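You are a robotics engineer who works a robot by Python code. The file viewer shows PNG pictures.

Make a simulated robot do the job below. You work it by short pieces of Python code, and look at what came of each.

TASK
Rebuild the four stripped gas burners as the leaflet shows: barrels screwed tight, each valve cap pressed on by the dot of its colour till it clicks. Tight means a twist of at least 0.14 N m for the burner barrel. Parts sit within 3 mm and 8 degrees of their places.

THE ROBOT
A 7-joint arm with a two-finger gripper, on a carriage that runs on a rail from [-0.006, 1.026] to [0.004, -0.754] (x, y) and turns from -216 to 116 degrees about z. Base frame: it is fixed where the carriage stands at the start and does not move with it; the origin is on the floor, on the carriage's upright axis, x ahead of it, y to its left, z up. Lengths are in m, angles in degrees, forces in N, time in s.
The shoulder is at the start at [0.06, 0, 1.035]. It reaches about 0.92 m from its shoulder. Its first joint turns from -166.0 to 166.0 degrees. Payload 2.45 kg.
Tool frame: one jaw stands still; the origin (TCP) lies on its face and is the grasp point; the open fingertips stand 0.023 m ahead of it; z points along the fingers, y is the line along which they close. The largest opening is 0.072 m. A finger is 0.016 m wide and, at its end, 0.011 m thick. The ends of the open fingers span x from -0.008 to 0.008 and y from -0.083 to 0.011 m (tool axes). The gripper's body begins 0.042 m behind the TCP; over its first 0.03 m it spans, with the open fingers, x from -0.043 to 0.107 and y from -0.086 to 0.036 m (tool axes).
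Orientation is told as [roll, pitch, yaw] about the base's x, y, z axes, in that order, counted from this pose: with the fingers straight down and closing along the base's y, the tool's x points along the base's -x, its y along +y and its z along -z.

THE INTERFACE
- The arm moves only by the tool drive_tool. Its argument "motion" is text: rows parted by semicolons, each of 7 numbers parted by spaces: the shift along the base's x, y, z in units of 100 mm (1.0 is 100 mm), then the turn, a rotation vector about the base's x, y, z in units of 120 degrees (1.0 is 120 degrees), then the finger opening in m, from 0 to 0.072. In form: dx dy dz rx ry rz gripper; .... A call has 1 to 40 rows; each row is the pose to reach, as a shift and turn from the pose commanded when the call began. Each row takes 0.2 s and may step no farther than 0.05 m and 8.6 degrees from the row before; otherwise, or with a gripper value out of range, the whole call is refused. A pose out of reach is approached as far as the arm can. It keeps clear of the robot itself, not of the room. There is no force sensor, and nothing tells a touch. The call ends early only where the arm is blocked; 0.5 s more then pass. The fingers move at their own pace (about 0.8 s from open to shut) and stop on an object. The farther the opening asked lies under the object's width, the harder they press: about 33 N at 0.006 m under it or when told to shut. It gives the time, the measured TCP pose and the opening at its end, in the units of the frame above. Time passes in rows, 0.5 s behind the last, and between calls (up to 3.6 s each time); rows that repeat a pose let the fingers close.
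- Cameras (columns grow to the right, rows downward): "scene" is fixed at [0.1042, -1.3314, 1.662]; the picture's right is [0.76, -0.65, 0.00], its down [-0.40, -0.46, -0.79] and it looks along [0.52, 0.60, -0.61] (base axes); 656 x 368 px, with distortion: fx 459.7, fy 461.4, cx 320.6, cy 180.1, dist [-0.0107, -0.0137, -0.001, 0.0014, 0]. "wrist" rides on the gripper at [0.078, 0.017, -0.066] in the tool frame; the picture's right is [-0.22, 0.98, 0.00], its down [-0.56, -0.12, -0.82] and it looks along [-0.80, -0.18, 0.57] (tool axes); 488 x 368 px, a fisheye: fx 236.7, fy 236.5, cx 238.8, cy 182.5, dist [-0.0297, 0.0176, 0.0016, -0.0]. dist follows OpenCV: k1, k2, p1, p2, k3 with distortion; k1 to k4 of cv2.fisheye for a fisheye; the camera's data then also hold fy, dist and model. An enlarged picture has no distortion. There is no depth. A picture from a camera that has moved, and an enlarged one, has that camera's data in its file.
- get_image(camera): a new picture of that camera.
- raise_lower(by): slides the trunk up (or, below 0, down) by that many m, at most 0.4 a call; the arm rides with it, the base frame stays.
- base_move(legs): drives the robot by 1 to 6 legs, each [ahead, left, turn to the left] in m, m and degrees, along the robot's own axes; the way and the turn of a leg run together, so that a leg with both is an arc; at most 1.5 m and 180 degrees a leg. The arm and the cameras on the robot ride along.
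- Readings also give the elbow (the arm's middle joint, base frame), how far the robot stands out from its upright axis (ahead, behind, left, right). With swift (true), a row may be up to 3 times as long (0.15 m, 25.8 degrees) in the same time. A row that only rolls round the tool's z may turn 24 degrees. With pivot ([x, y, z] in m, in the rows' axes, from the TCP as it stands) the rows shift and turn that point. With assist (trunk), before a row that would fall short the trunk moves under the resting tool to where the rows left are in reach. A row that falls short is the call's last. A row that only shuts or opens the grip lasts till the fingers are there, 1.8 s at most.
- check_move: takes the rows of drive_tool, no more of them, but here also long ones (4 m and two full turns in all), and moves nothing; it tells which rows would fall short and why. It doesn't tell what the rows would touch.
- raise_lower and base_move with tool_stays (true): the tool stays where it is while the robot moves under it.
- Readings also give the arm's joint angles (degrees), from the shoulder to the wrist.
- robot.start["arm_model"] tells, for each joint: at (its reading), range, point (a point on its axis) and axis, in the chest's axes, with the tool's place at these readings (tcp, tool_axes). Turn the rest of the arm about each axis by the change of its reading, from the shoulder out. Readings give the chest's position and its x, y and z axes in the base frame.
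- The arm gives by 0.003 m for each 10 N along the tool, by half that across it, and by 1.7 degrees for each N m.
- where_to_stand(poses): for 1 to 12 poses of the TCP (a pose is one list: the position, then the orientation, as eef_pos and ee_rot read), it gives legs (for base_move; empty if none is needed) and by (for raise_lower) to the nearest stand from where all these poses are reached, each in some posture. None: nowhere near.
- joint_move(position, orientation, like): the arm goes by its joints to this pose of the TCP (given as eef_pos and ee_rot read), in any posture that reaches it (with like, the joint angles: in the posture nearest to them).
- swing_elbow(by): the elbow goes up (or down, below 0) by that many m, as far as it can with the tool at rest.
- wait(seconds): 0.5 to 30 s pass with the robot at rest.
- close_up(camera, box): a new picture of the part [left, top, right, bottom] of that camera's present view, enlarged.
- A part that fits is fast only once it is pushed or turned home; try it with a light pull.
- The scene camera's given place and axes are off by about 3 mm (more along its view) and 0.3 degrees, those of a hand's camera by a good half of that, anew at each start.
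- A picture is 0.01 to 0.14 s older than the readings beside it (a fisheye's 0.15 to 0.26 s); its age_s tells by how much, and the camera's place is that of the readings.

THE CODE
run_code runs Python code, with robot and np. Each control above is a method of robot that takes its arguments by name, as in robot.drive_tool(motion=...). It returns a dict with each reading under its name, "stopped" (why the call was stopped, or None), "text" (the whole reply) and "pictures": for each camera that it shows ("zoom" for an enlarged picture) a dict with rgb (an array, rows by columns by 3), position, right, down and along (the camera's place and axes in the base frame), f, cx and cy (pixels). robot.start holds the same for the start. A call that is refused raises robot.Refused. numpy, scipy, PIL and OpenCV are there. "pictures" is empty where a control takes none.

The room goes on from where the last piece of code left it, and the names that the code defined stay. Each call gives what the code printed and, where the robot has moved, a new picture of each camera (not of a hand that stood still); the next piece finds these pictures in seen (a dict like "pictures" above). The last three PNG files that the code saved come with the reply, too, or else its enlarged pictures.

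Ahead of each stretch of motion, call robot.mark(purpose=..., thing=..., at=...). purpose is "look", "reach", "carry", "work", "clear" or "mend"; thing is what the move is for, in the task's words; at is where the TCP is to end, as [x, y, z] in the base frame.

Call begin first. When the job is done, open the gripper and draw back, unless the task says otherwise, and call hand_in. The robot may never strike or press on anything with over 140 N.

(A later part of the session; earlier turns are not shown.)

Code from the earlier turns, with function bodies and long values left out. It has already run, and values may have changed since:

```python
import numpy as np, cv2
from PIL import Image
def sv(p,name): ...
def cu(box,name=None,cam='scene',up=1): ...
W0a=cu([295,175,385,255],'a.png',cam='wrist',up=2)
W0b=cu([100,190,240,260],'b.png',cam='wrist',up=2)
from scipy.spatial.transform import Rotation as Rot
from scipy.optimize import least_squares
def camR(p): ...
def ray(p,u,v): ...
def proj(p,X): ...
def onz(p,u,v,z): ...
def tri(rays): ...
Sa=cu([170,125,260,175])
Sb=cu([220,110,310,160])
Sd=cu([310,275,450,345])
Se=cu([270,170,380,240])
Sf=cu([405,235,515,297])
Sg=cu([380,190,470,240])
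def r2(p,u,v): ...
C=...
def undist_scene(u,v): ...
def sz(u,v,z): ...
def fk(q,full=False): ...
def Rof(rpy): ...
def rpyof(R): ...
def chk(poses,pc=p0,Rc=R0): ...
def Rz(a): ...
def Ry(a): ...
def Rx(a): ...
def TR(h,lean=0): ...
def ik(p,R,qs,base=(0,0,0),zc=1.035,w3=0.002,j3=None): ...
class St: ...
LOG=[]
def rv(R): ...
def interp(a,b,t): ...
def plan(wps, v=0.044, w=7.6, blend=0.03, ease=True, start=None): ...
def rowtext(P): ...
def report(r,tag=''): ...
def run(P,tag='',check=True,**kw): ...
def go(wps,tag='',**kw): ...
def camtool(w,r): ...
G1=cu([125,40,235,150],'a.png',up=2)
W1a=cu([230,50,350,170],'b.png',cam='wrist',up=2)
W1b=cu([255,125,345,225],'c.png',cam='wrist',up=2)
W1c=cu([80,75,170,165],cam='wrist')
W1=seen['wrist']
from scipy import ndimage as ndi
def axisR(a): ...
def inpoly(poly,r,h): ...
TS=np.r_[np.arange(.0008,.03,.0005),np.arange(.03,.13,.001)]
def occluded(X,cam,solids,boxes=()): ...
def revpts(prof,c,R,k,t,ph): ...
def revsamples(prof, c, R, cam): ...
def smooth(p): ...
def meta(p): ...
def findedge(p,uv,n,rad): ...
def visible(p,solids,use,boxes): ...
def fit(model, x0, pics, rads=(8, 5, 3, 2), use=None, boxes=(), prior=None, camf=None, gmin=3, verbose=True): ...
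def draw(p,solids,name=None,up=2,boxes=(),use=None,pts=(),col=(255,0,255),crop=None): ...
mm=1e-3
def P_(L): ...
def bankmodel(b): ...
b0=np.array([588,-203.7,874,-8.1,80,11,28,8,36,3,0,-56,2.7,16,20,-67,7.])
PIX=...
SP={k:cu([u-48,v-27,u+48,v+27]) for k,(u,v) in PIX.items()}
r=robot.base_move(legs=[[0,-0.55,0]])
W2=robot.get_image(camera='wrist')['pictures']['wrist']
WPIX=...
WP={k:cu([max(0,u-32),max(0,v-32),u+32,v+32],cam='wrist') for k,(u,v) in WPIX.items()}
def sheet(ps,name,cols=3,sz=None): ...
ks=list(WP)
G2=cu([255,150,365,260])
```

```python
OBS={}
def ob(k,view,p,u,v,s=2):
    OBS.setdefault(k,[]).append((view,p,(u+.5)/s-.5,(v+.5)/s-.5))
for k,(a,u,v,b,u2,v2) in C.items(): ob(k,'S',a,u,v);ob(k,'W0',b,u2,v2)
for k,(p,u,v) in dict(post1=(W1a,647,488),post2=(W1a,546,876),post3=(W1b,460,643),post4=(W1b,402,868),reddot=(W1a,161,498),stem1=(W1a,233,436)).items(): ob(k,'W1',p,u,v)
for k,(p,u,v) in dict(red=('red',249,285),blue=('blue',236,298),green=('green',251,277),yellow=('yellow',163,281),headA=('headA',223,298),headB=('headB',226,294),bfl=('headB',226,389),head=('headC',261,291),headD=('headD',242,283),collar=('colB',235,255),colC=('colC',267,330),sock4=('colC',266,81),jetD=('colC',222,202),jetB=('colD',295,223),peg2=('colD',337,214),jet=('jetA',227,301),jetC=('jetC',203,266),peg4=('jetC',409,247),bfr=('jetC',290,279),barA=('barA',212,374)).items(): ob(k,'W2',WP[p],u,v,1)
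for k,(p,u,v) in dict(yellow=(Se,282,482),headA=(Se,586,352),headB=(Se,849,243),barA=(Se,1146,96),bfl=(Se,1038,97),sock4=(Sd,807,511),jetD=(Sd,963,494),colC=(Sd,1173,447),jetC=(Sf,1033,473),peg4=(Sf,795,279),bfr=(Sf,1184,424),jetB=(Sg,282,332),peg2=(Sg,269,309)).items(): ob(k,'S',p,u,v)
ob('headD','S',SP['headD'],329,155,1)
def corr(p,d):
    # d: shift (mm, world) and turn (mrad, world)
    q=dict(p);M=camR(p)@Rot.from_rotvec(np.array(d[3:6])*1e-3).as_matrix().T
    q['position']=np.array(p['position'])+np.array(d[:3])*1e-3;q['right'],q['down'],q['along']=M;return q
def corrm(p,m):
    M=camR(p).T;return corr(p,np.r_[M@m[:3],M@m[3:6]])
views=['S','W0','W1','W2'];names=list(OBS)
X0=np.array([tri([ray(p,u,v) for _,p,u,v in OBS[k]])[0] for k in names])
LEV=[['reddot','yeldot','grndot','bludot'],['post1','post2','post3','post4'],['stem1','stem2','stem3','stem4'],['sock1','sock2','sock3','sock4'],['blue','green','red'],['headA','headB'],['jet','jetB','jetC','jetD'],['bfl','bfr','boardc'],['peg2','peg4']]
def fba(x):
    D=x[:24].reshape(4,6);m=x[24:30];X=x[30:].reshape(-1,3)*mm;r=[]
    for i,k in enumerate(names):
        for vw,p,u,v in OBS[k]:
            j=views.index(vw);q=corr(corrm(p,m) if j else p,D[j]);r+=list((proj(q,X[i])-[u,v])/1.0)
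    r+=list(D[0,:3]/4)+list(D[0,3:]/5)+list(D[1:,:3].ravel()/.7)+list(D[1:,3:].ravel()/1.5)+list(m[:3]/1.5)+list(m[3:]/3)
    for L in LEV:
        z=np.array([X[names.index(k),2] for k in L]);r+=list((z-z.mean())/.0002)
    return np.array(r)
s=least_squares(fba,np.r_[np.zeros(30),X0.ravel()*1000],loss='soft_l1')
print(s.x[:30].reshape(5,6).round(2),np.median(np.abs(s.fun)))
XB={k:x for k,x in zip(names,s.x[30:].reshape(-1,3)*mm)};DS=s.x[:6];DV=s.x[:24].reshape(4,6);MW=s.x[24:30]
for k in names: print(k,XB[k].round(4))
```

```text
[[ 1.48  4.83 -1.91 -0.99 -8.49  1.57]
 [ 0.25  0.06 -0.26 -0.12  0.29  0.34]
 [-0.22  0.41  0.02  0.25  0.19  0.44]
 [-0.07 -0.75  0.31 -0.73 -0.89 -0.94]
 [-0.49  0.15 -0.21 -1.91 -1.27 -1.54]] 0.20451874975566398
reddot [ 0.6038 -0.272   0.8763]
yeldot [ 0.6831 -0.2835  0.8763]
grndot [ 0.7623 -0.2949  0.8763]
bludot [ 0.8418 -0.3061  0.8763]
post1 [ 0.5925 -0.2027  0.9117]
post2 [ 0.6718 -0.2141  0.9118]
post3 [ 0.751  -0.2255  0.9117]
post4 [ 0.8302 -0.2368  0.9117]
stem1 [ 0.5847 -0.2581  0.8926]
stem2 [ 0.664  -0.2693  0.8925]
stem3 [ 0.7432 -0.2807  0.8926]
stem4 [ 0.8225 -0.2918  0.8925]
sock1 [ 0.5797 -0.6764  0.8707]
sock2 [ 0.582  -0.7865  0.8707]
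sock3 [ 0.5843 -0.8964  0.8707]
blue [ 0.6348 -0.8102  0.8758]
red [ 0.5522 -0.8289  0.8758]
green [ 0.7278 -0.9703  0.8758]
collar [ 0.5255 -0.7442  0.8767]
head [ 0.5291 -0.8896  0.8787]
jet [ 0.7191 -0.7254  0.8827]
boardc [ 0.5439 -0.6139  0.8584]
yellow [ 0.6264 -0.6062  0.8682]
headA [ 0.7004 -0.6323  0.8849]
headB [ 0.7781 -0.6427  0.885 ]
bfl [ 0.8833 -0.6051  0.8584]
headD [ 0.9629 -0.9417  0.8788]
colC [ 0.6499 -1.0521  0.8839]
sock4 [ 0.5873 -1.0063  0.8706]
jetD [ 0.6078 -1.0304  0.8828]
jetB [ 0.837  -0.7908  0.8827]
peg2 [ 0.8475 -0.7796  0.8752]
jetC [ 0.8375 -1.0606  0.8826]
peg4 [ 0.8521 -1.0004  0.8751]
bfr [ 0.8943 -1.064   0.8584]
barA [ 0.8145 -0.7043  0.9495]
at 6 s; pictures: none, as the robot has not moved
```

```python
def cS(p): smooth(p); return corr(p,DS)
def cW(p,j=None): smooth(p); q=corrm(p,MW); return corr(q,DV[j]) if j is not None else q
I3=np.eye(3);ZB=0.8585;ZT=0.8525
def capP(R=11.5,H=17.3): return P_([(0,10,0,0),(3,10,0,0),(3,0,1,0),(R,0,1,1),(R,H-1.2,1,0),(R-1.2,H,0,0),(0,H,0,0)])
def headP(r=13.5,h1=11,R=17,h2=16,H=26.5,ri=11): return P_([(0,10,0,0),(ri,10,0,0),(ri,0,1,0),(r,0,1,1),(r,h1,0,1),(R,h2,0,1),(R,H-.4,1,0),(0,H,0,0)])
def colP(R=15,ri=11.7,H=25): return P_([(ri,0,0,0),(R,0,1,1),(R,H-.2,1,0),(ri,H,1,0)])
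def barP(Rn=14.3,hn=12,R=10.5,H=91,ri=8): return P_([(ri,0,1,0),(Rn,0,1,1),(Rn,hn,1,0),(R,hn,0,1),(R,H-.2,1,0),(ri,H,1,0)])
def jetP(rp=2.5,h1=7,R=6.2,h2=19,rt=2.5,H=24.2): return P_([(0,0,0,0),(rp,0,0,0),(rp,1,0,1),(rp,h1,0,0),(R,h1,0,1),(R,h2,0,1),(rt,H,1,0),(0,H,0,0)])
def fitfam(PF,d0,items,rads=(6,4,2.5,2)):
    # items: (name, base point, pics)
    n=len(d0);pics=[p for it in items for p in it[2]]
    mod=lambda x:[(PF(*x[:n]),x[n+3*i:n+3*i+3]*mm,I3) for i in range(len(items))]
    x0=np.r_[d0,np.concatenate([np.array(it[1])*1000 for it in items])]
    x=fit(mod,x0,pics,rads,prior=lambda x:(x-x0)/3)
    print(x[:n].round(2));[print(it[0],x[n+3*i:n+3*i+3].round(1)) for i,it in enumerate(items)]
    return x,[draw(p,mod(x),up=1) for p in pics]
dz=lambda h:np.array([0,0,h*mm])
x,ims=fitfam(capP,[11.5,17.3],[(k,XB[k]-dz(17.3),[cS(SP[k]),cW(WP[k],3)]) for k in('red','blue','green')]);sheet(ims,'a.png',2);XC=x
x,ims=fitfam(headP,[13.5,11,17,16,26.5,11],[(k,XB[k2]-dz(26.5),[cS(SP[k]),cW(WP[k],3)]) for k,k2 in(('headA','headA'),('headB','headB'),('headC','head'))]);sheet(ims,'b.png',2);XH=x
x,ims=fitfam(colP,[15,11.7,25],[(k,XB[k2]-dz(25),[cS(SP[k]),cW(WP[k],3)]) for k,k2 in(('colB','collar'),('colC','colC'))])
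x2,ims2=fitfam(barP,[14.3,12,10.5,91,8],[('barA',XB['barA']-dz(91),[cS(SP['barA']),cW(WP['barA'],3)])]);sheet(ims+ims2,'c.png',2)
```

```text
fit n 911 med px 0.39
[12.29 17.27]
red [ 552.2 -829.   859.4]
blue [ 634.8 -810.3  859.5]
green [ 727.9 -970.4  859.5]
fit n 1296 med px 0.3
[14.59  9.72 17.65 17.74 27.93 11.  ]
headA [ 698.7 -634.2  860.2]
headB [ 776.6 -644.1  859.7]
headC [ 530.  -890.   851.7]
fit n 733 med px 0.34
[15.48 12.11 24.89]
colB [ 526.2 -744.   851.1]
colC [  650.5 -1052.3   859.6]
fit n 556 med px 0.28
[14.68 14.9  11.2  90.1   8.53]
barA [ 815.  -704.2  859.5]
at 6 s; pictures: a.png, b.png, c.png
```

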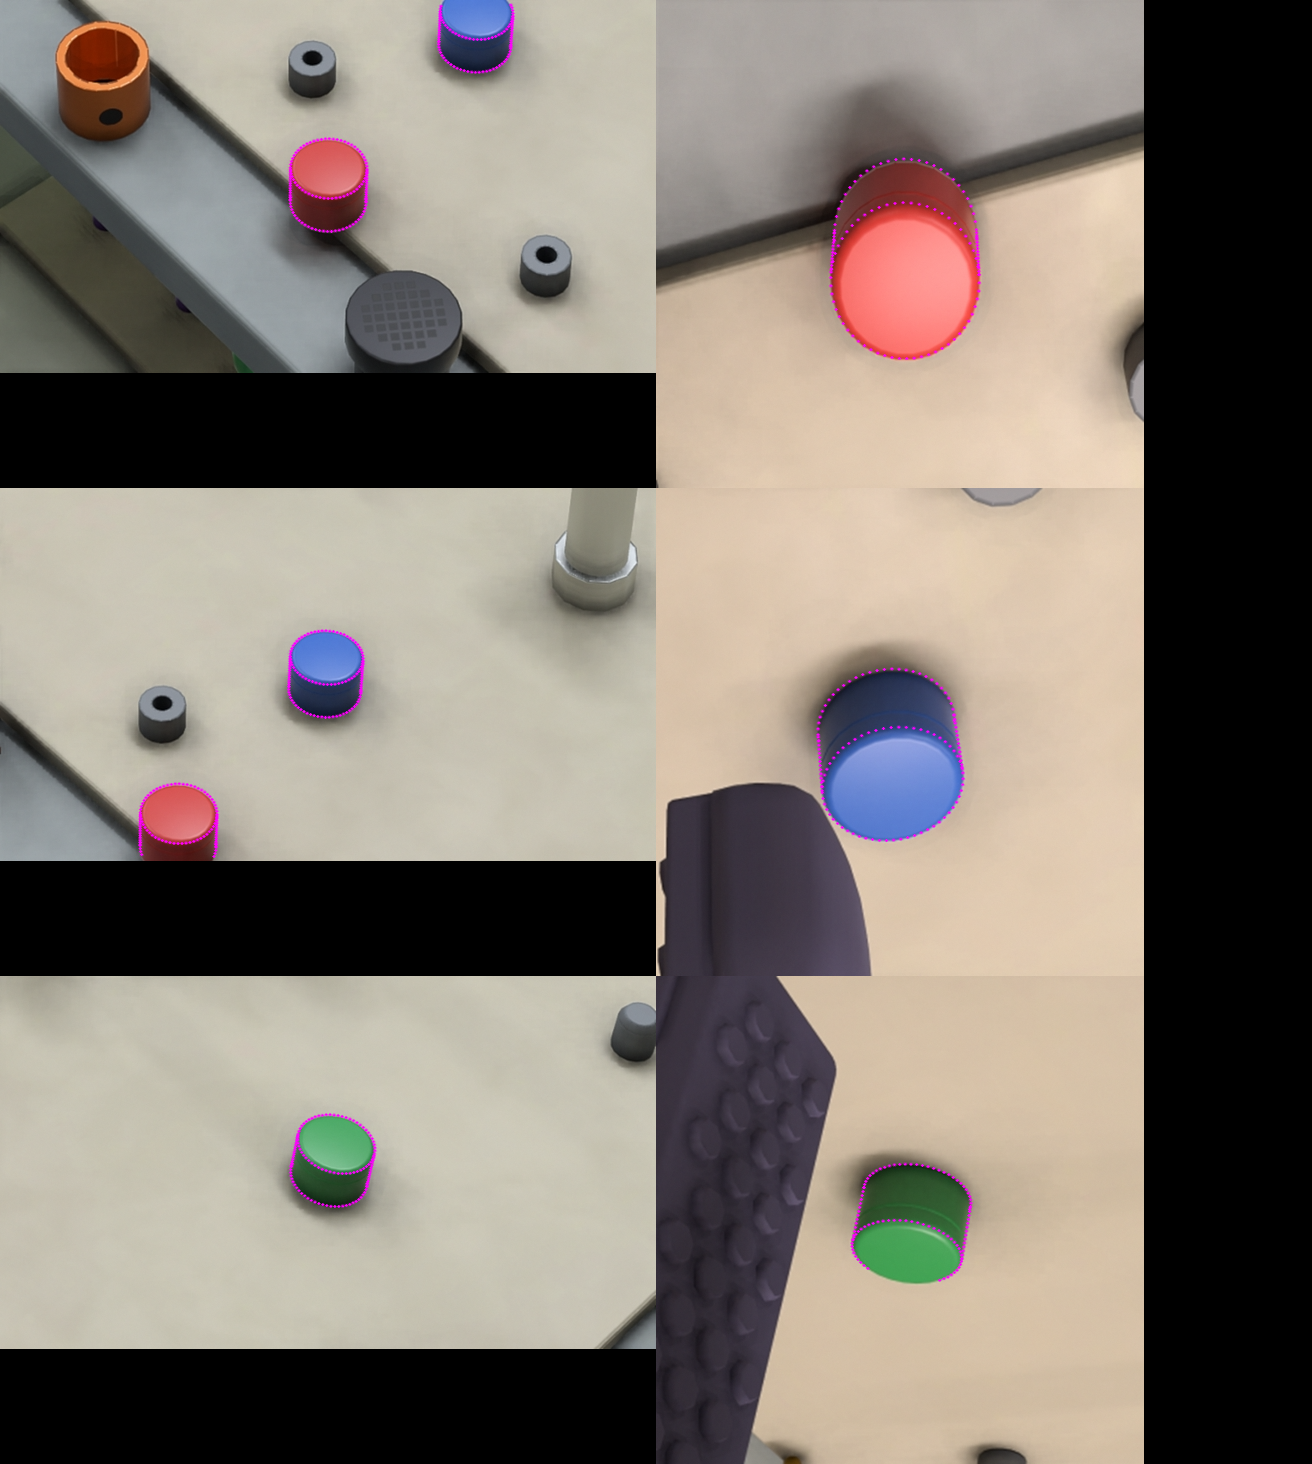

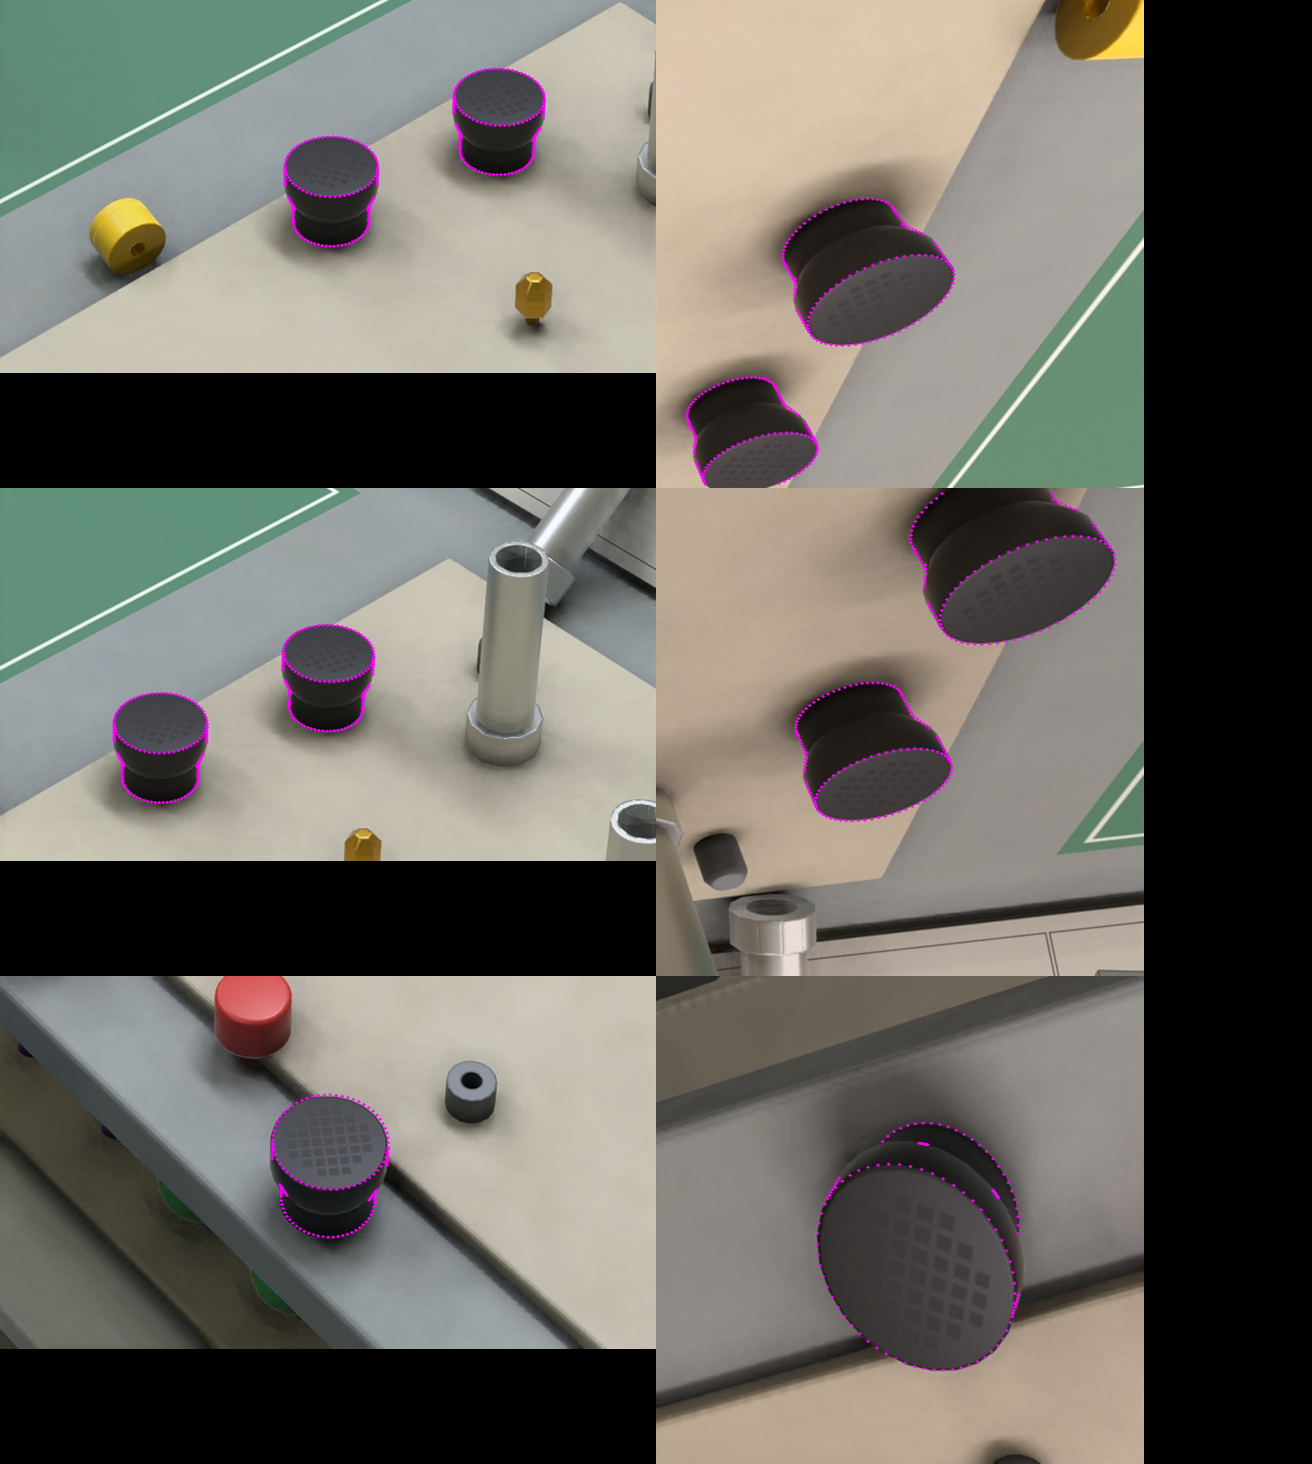

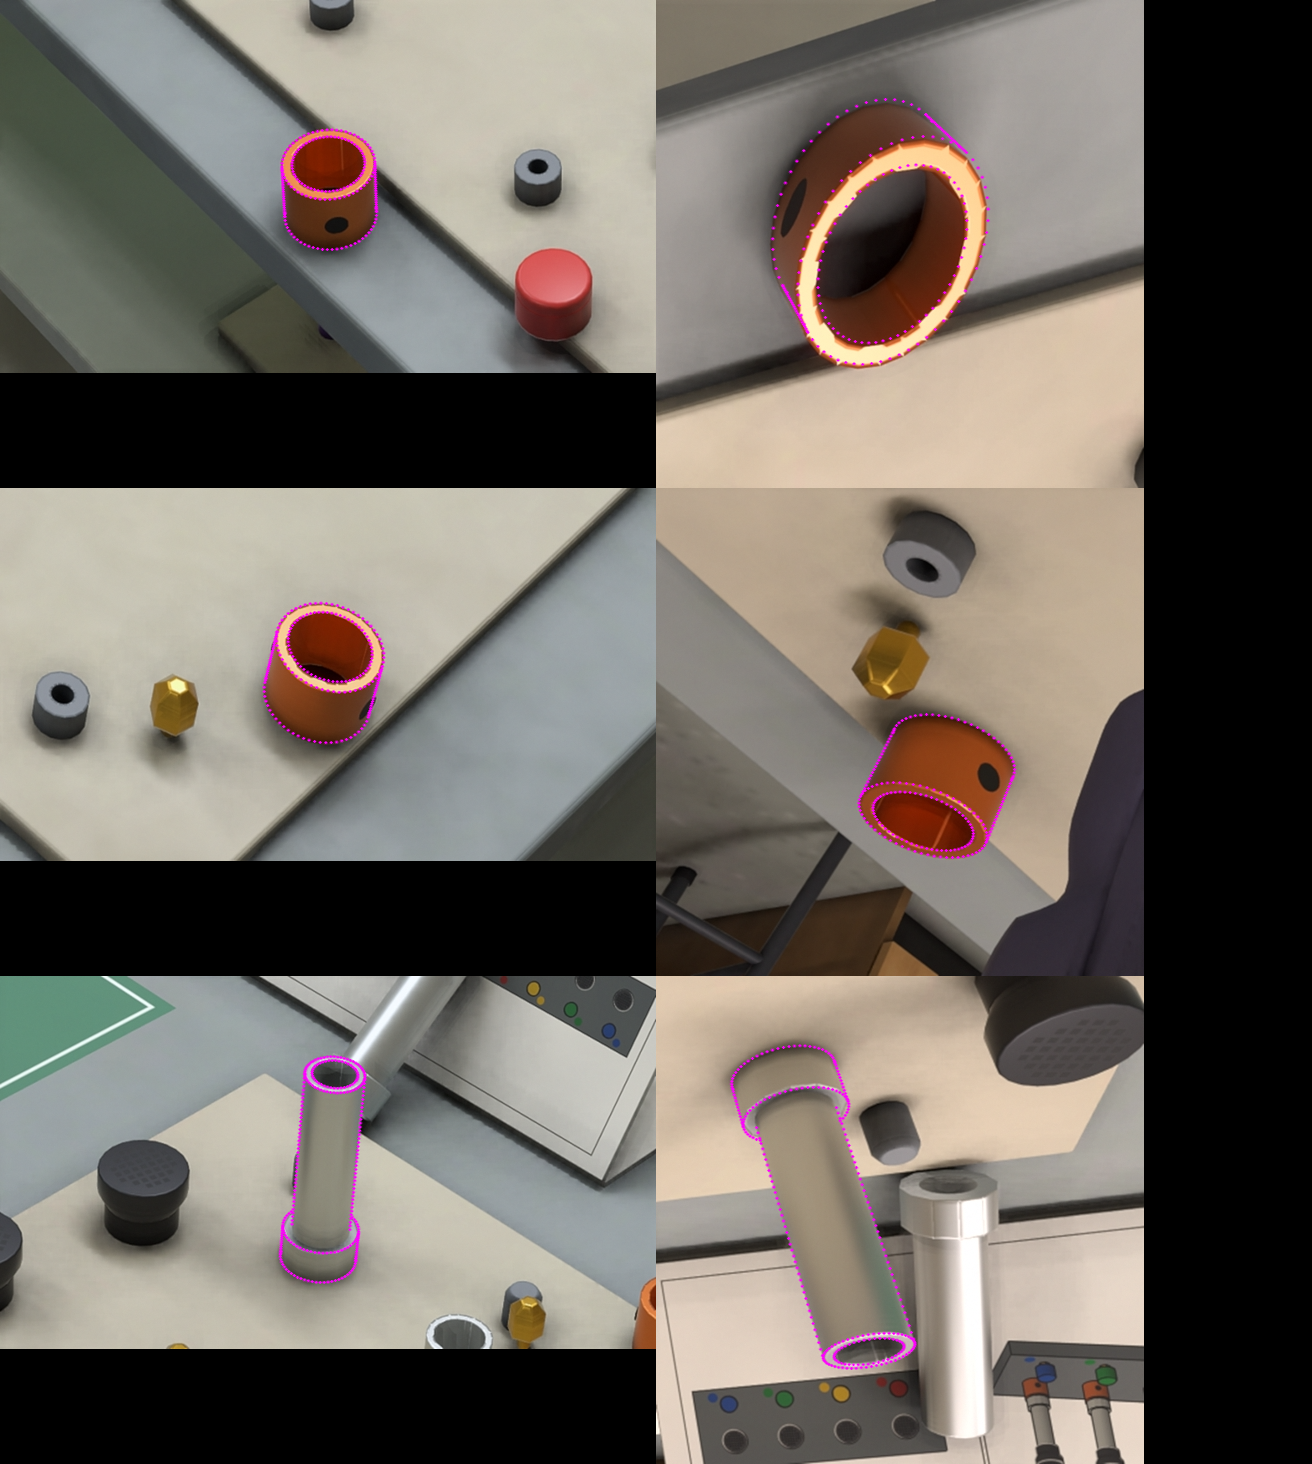

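```python
ZB=0.8595;ZT=0.8515
CAP=capP(12.25,17.2);HEAD=headP(14.5,10,17.6,17.5,27.9,11.7);COL=colP(15.4,12.1,24.9);BAR=barP(14.7,14.9,11.15,90,8.55)
b0=np.array([592.5,-202.7,876.3,-8.17,80,11.3,27,7.8,35.5,3,0,-56,2.7,16.2,21,-67,7.])
pics=[cS(Sa),cS(Sb),cW(W0a,1),cW(W1a,2),cW(W1b,2)]
bk=fit(bankmodel,b0,pics,(4,3,2,2),prior=lambda x:(x-b0)/2);print(bk.round(2))
sheet([draw(p,bankmodel(bk),up=1) for p in pics],'a.png',2)
PARTS={}
def upfit(prof,c,pics,R=I3,freez=False,rads=(8,5,3,2),**kw):
    x0=np.array(c)*1000
    x=fit(lambda x:[(prof,x*mm,R)],x0,pics,rads,prior=lambda x:(x-x0)/np.array([20,20,20 if freez else .01]),**kw);return x*mm
def posefit(prof,c,a,pics,rads=(8,5,3,2),pw=(5,5,5,200,200),**kw):
    R=axisR(a);mod=lambda x:[(prof,c+x[:3]*mm,R@Rot.from_rotvec([x[3]*mm,x[4]*mm,0]).as_matrix())]
    x=fit(mod,np.zeros(5),pics,rads,prior=lambda x:x/np.array(pw),**kw);return mod(x)[0]
ims=[]
for k in('red','blue','green'): PARTS[k]=(CAP,XC[2:].reshape(3,3)[('red','blue','green').index(k)]*mm,I3)
for i,k in enumerate(('headA','headB','headC')): PARTS[k]=(HEAD,XH[6:].reshape(3,3)[i]*mm,I3)
for k,c in dict(colA=onz(cS(SP['colA']),327,165,.877)-dz(25),colB=[.5262,-.744,ZT],colC=[.6505,-1.0523,ZB],colD=onz(cS(Sg),300,165,ZB+.025)-dz(25)).items():
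    PARTS[k]=(COL,upfit(COL,c,[cS(SP[k])]),I3)
PARTS['colA']=(COL,upfit(COL,PARTS['colA'][1],[cS(SP['colA']),cW(W1c,2)],freez=True),I3)
for k,c in dict(barA=[.815,-.7042,ZB],barB=onz(cS(Sg),67,204.5,ZB+.09)-dz(90),barC=onz(cS(Sg),356,171.5,ZB+.09)-dz(90)).items(): PARTS[k]=(BAR,upfit(BAR,c,[cS(SP[k])]),I3)
PARTS['headD']=(HEAD,upfit(HEAD,[.9629,-.9417,ZT+.0279],[cS(SP['headD'])],R=Rx(180)),Rx(180))
f0,_=tri([ray(cS(SP['barD']),280,258),ray(cW(WP['barA'],3),292,210)]);f1,_=tri([ray(cS(SP['barD']),393,81),ray(cW(WP['barA'],3),303,452)]);print(f0,f1,np.linalg.norm(f1-f0))
PARTS['barD']=posefit(BAR,f0,f1-f0,[cS(SP['barD']),cW(WP['barA'],3)])
PARTS['yellow']=posefit(CAP,np.array([.6264,-.6062,.8645]),[0,1,0],[cS(SP['yellow']),cW(WP['yellow'],3),cW(W0b,1)],rads=(14,8,5,3,2))
for k,(pr,c,R) in PARTS.items(): print(k,c.round(4),R[:,2].round(3))
sheet([draw(p,[PARTS[k]],up=1) for k,p in (('barD',cS(SP['barD'])),('barD',cW(WP['barA'],3)),('yellow',cS(SP['yellow'])),('yellow',cW(WP['yellow'],3)),('headD',cS(SP['headD'])),('headD',cW(WP['headD'],3)))],'b.png',2)
sheet([draw(p,list(PARTS.values()),up=1) for p in (cS(SP['colA']),cW(W1c,2),cS(SP['colD']),cW(WP['colD'],3),cS(SP['barB']))],'c.png',2)
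```

```text
fit n 2954 med px 0.21
[ 5.9250e+02 -2.0285e+02  8.7611e+02 -8.1300e+00  8.0080e+01  1.1280e+01
  2.7000e+01  7.9400e+00  3.5660e+01  3.0300e+00 -1.2000e-01 -5.5920e+01
  2.8300e+00  1.6400e+01  2.1110e+01 -6.6890e+01  6.9100e+00]
fit n 199 med px 0.15
fit n 200 med px 0.26
fit n 193 med px 0.44
fit n 147 med px 0.22
fit n 392 med px 0.41
fit n 279 med px 0.25
fit n 277 med px 0.35
fit n 274 med px 0.37
fit n 195 med px 0.37
[ 0.90434903 -0.63824296  0.85527915] [ 0.95985492 -0.6425815   0.92227899] 0.08711317410899598
fit n 444 med px 0.27
fit n 382 med px 0.35
red [ 0.5522 -0.829   0.8594] [0. 0. 1.]
blue [ 0.6348 -0.8103  0.8595] [0. 0. 1.]
green [ 0.7279 -0.9704  0.8595] [0. 0. 1.]
headA [ 0.6987 -0.6342  0.8602] [0. 0. 1.]
headB [ 0.7766 -0.6441  0.8597] [0. 0. 1.]
headC [ 0.53   -0.89    0.8517] [0. 0. 1.]
colA [ 0.5843 -0.4362  0.8516] [0. 0. 1.]
colB [ 0.5258 -0.7443  0.8515] [0. 0. 1.]
colC [ 0.6501 -1.0524  0.8595] [0. 0. 1.]
colD [ 0.8793 -0.8288  0.8595] [0. 0. 1.]
barA [ 0.8153 -0.7039  0.8595] [0. 0. 1.]
barB [ 0.7426 -0.834   0.8595] [0. 0. 1.]
barC [ 0.8252 -0.8832  0.8595] [0. 0. 1.]
headD [ 0.9623 -0.9419  0.8794] [ 0. -0. -1.]
barD [ 0.891  -0.6427  0.8621] [ 0.764 -0.001  0.645]
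yellow [ 0.6294 -0.6026  0.864 ] [0.145 0.986 0.08 ]
at 6 s; pictures: a.png, b.png, c.png
```

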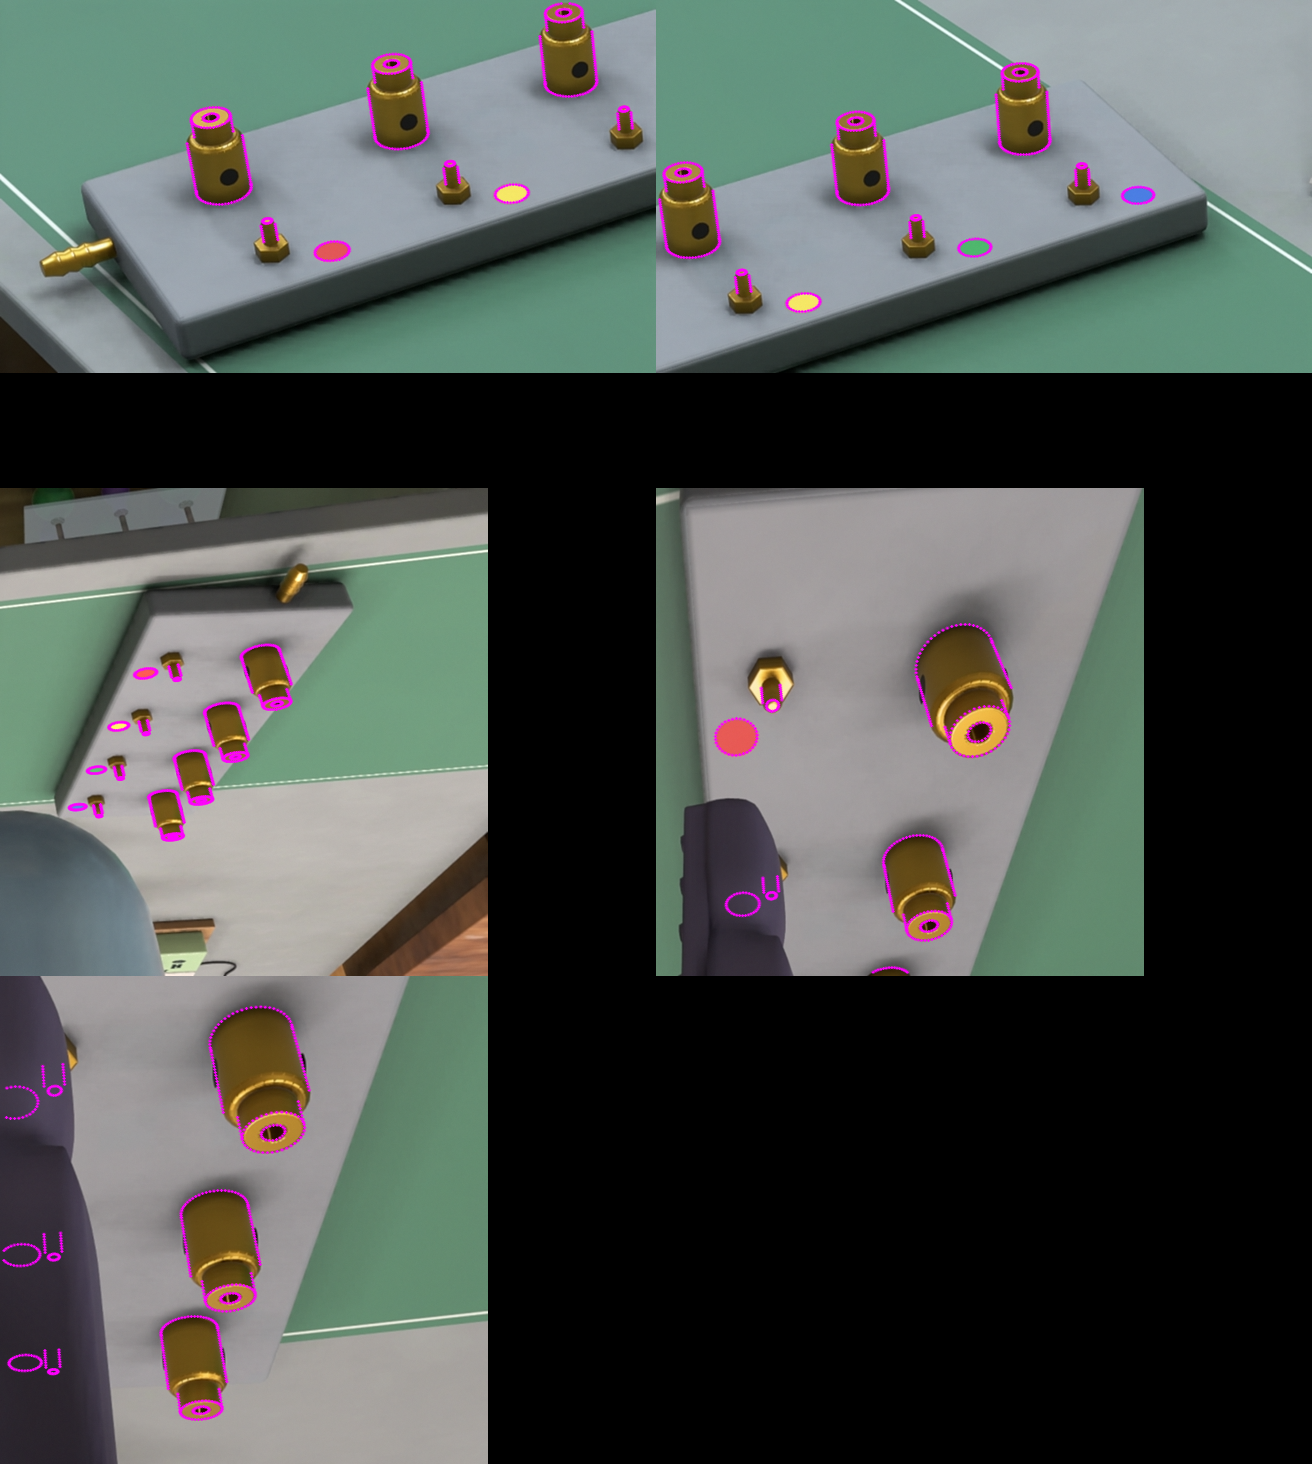

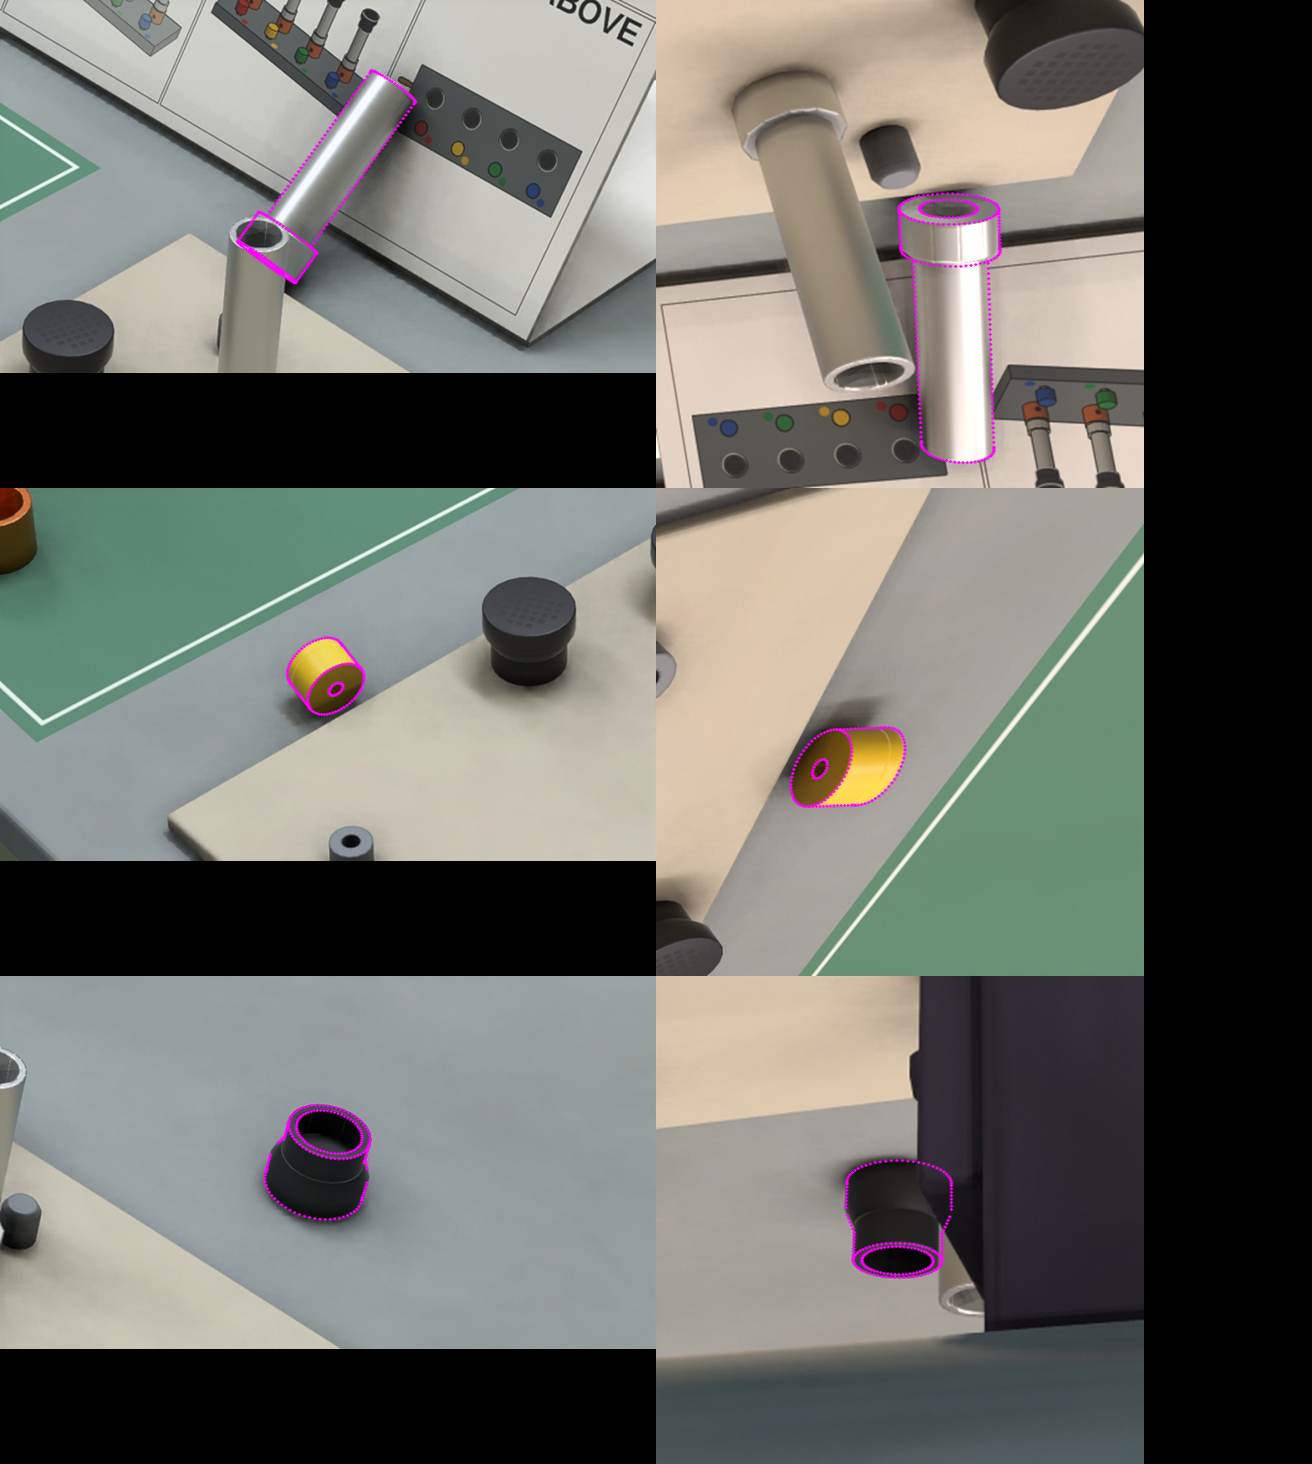

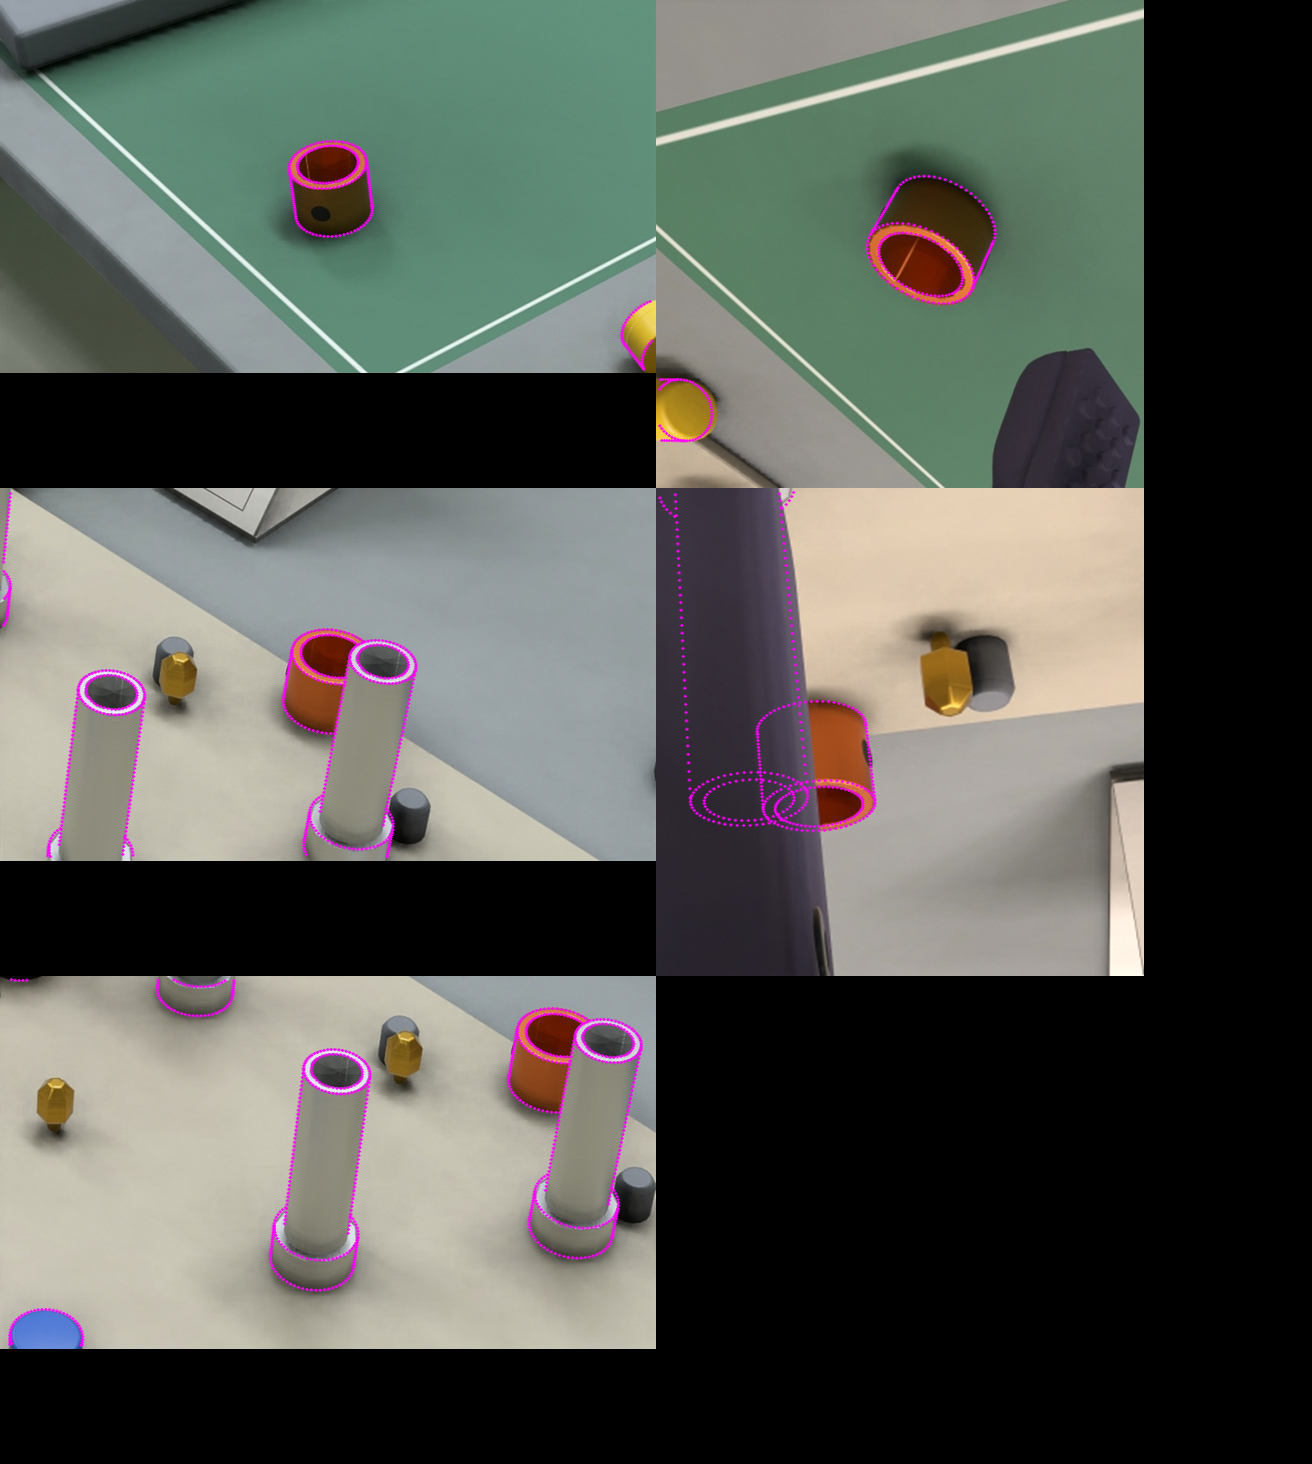

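```python
np.set_printoptions(suppress=True,linewidth=200)
r2_=r
CT=[camtool(robot.start['pictures']['wrist'],robot.start),camtool(W1,LOG[0][4]),camtool(W2,r2_)]
CP=np.mean([c[0] for c in CT],0);u_,s_,v_=np.linalg.svd(np.mean([c[1] for c in CT],0));CR=u_@v_
print([c[0] for c in CT],CP,CR)
def toolfrom(w):  # tool pose from a wrist picture's given pose
    R=camR(w).T@CR;return np.array(w['position'])-R@CP,R
def gboxes(g):
    return [((-.008,0,-.01),(.008,.011,.023)),((-.008,-g-.011,-.01),(.008,-g,.023)),((-.009,0,-.042),(.009,.014,-.01)),((-.009,-g-.014,-.042),(.009,-g,-.01)),
            ((-.020,-.086,-.080),(.020,.036,-.042)),((-.043,-.015,-.10),(-.02,.015,-.055)),((.072,.003,-.092),(.107,.035,-.055))]
def drawboxes(p,B,pos,R,name=None,up=2,cyl=()):
    im=cv2.resize(np.ascontiguousarray(p['rgb']).astype('uint8'),None,fx=up,fy=up,interpolation=cv2.INTER_CUBIC)
    def ln(a,b,c=(255,255,0)):
        X=pos+np.array([a,b])@R.T
        if ((X-p['position'])@p['along']).min()<.005: return
        u=(proj(p,X)+.5)*up-.5;cv2.line(im,tuple(int(x) for x in u[0].round()),tuple(int(x) for x in u[1].round()),c,1,cv2.LINE_AA)
    for lo,hi in B:
        V=[np.array([(lo,hi)[i][0],(lo,hi)[j][1],(lo,hi)[k][2]]) for i in(0,1) for j in(0,1) for k in(0,1)]
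        for a in range(8):
            for b in(1,2,4):
                if not a&b: ln(V[a],V[a|b])
    for rr,z in cyl:
        A=np.linspace(0,2*np.pi,40)
        for a,b in zip(A,A[1:]): ln([rr*np.cos(a),rr*np.sin(a),z],[rr*np.cos(b),rr*np.sin(b),z],(255,0,0))
    if name: Image.fromarray(im).save(name)
    return im
cyl=[(.036,-.08),(.036,-.105),(.04,-.14)]
drawboxes(cS(G1),gboxes(.04),*toolfrom(W1),'a.png',cyl=cyl);drawboxes(cS(G2),gboxes(.04),*toolfrom(W2),'b.png',cyl=cyl)
F2=cu([110,100,290,260],cam='wrist');drawboxes(F2,gboxes(.04)[:5],*toolfrom(W2),'c.png');
```

```text
[array([ 0.0793,  0.0156, -0.0664]), array([ 0.0774,  0.0177, -0.065 ]), array([ 0.0773,  0.0169, -0.0651])] [ 0.078       0.01673333 -0.0655    ] [[-0.21802725  0.97594239  0.00074862]
 [-0.56003097 -0.12448362 -0.81906602]
 [-0.79926806 -0.17899796  0.57369879]]
at 6 s; pictures: a.png, b.png, c.png
```

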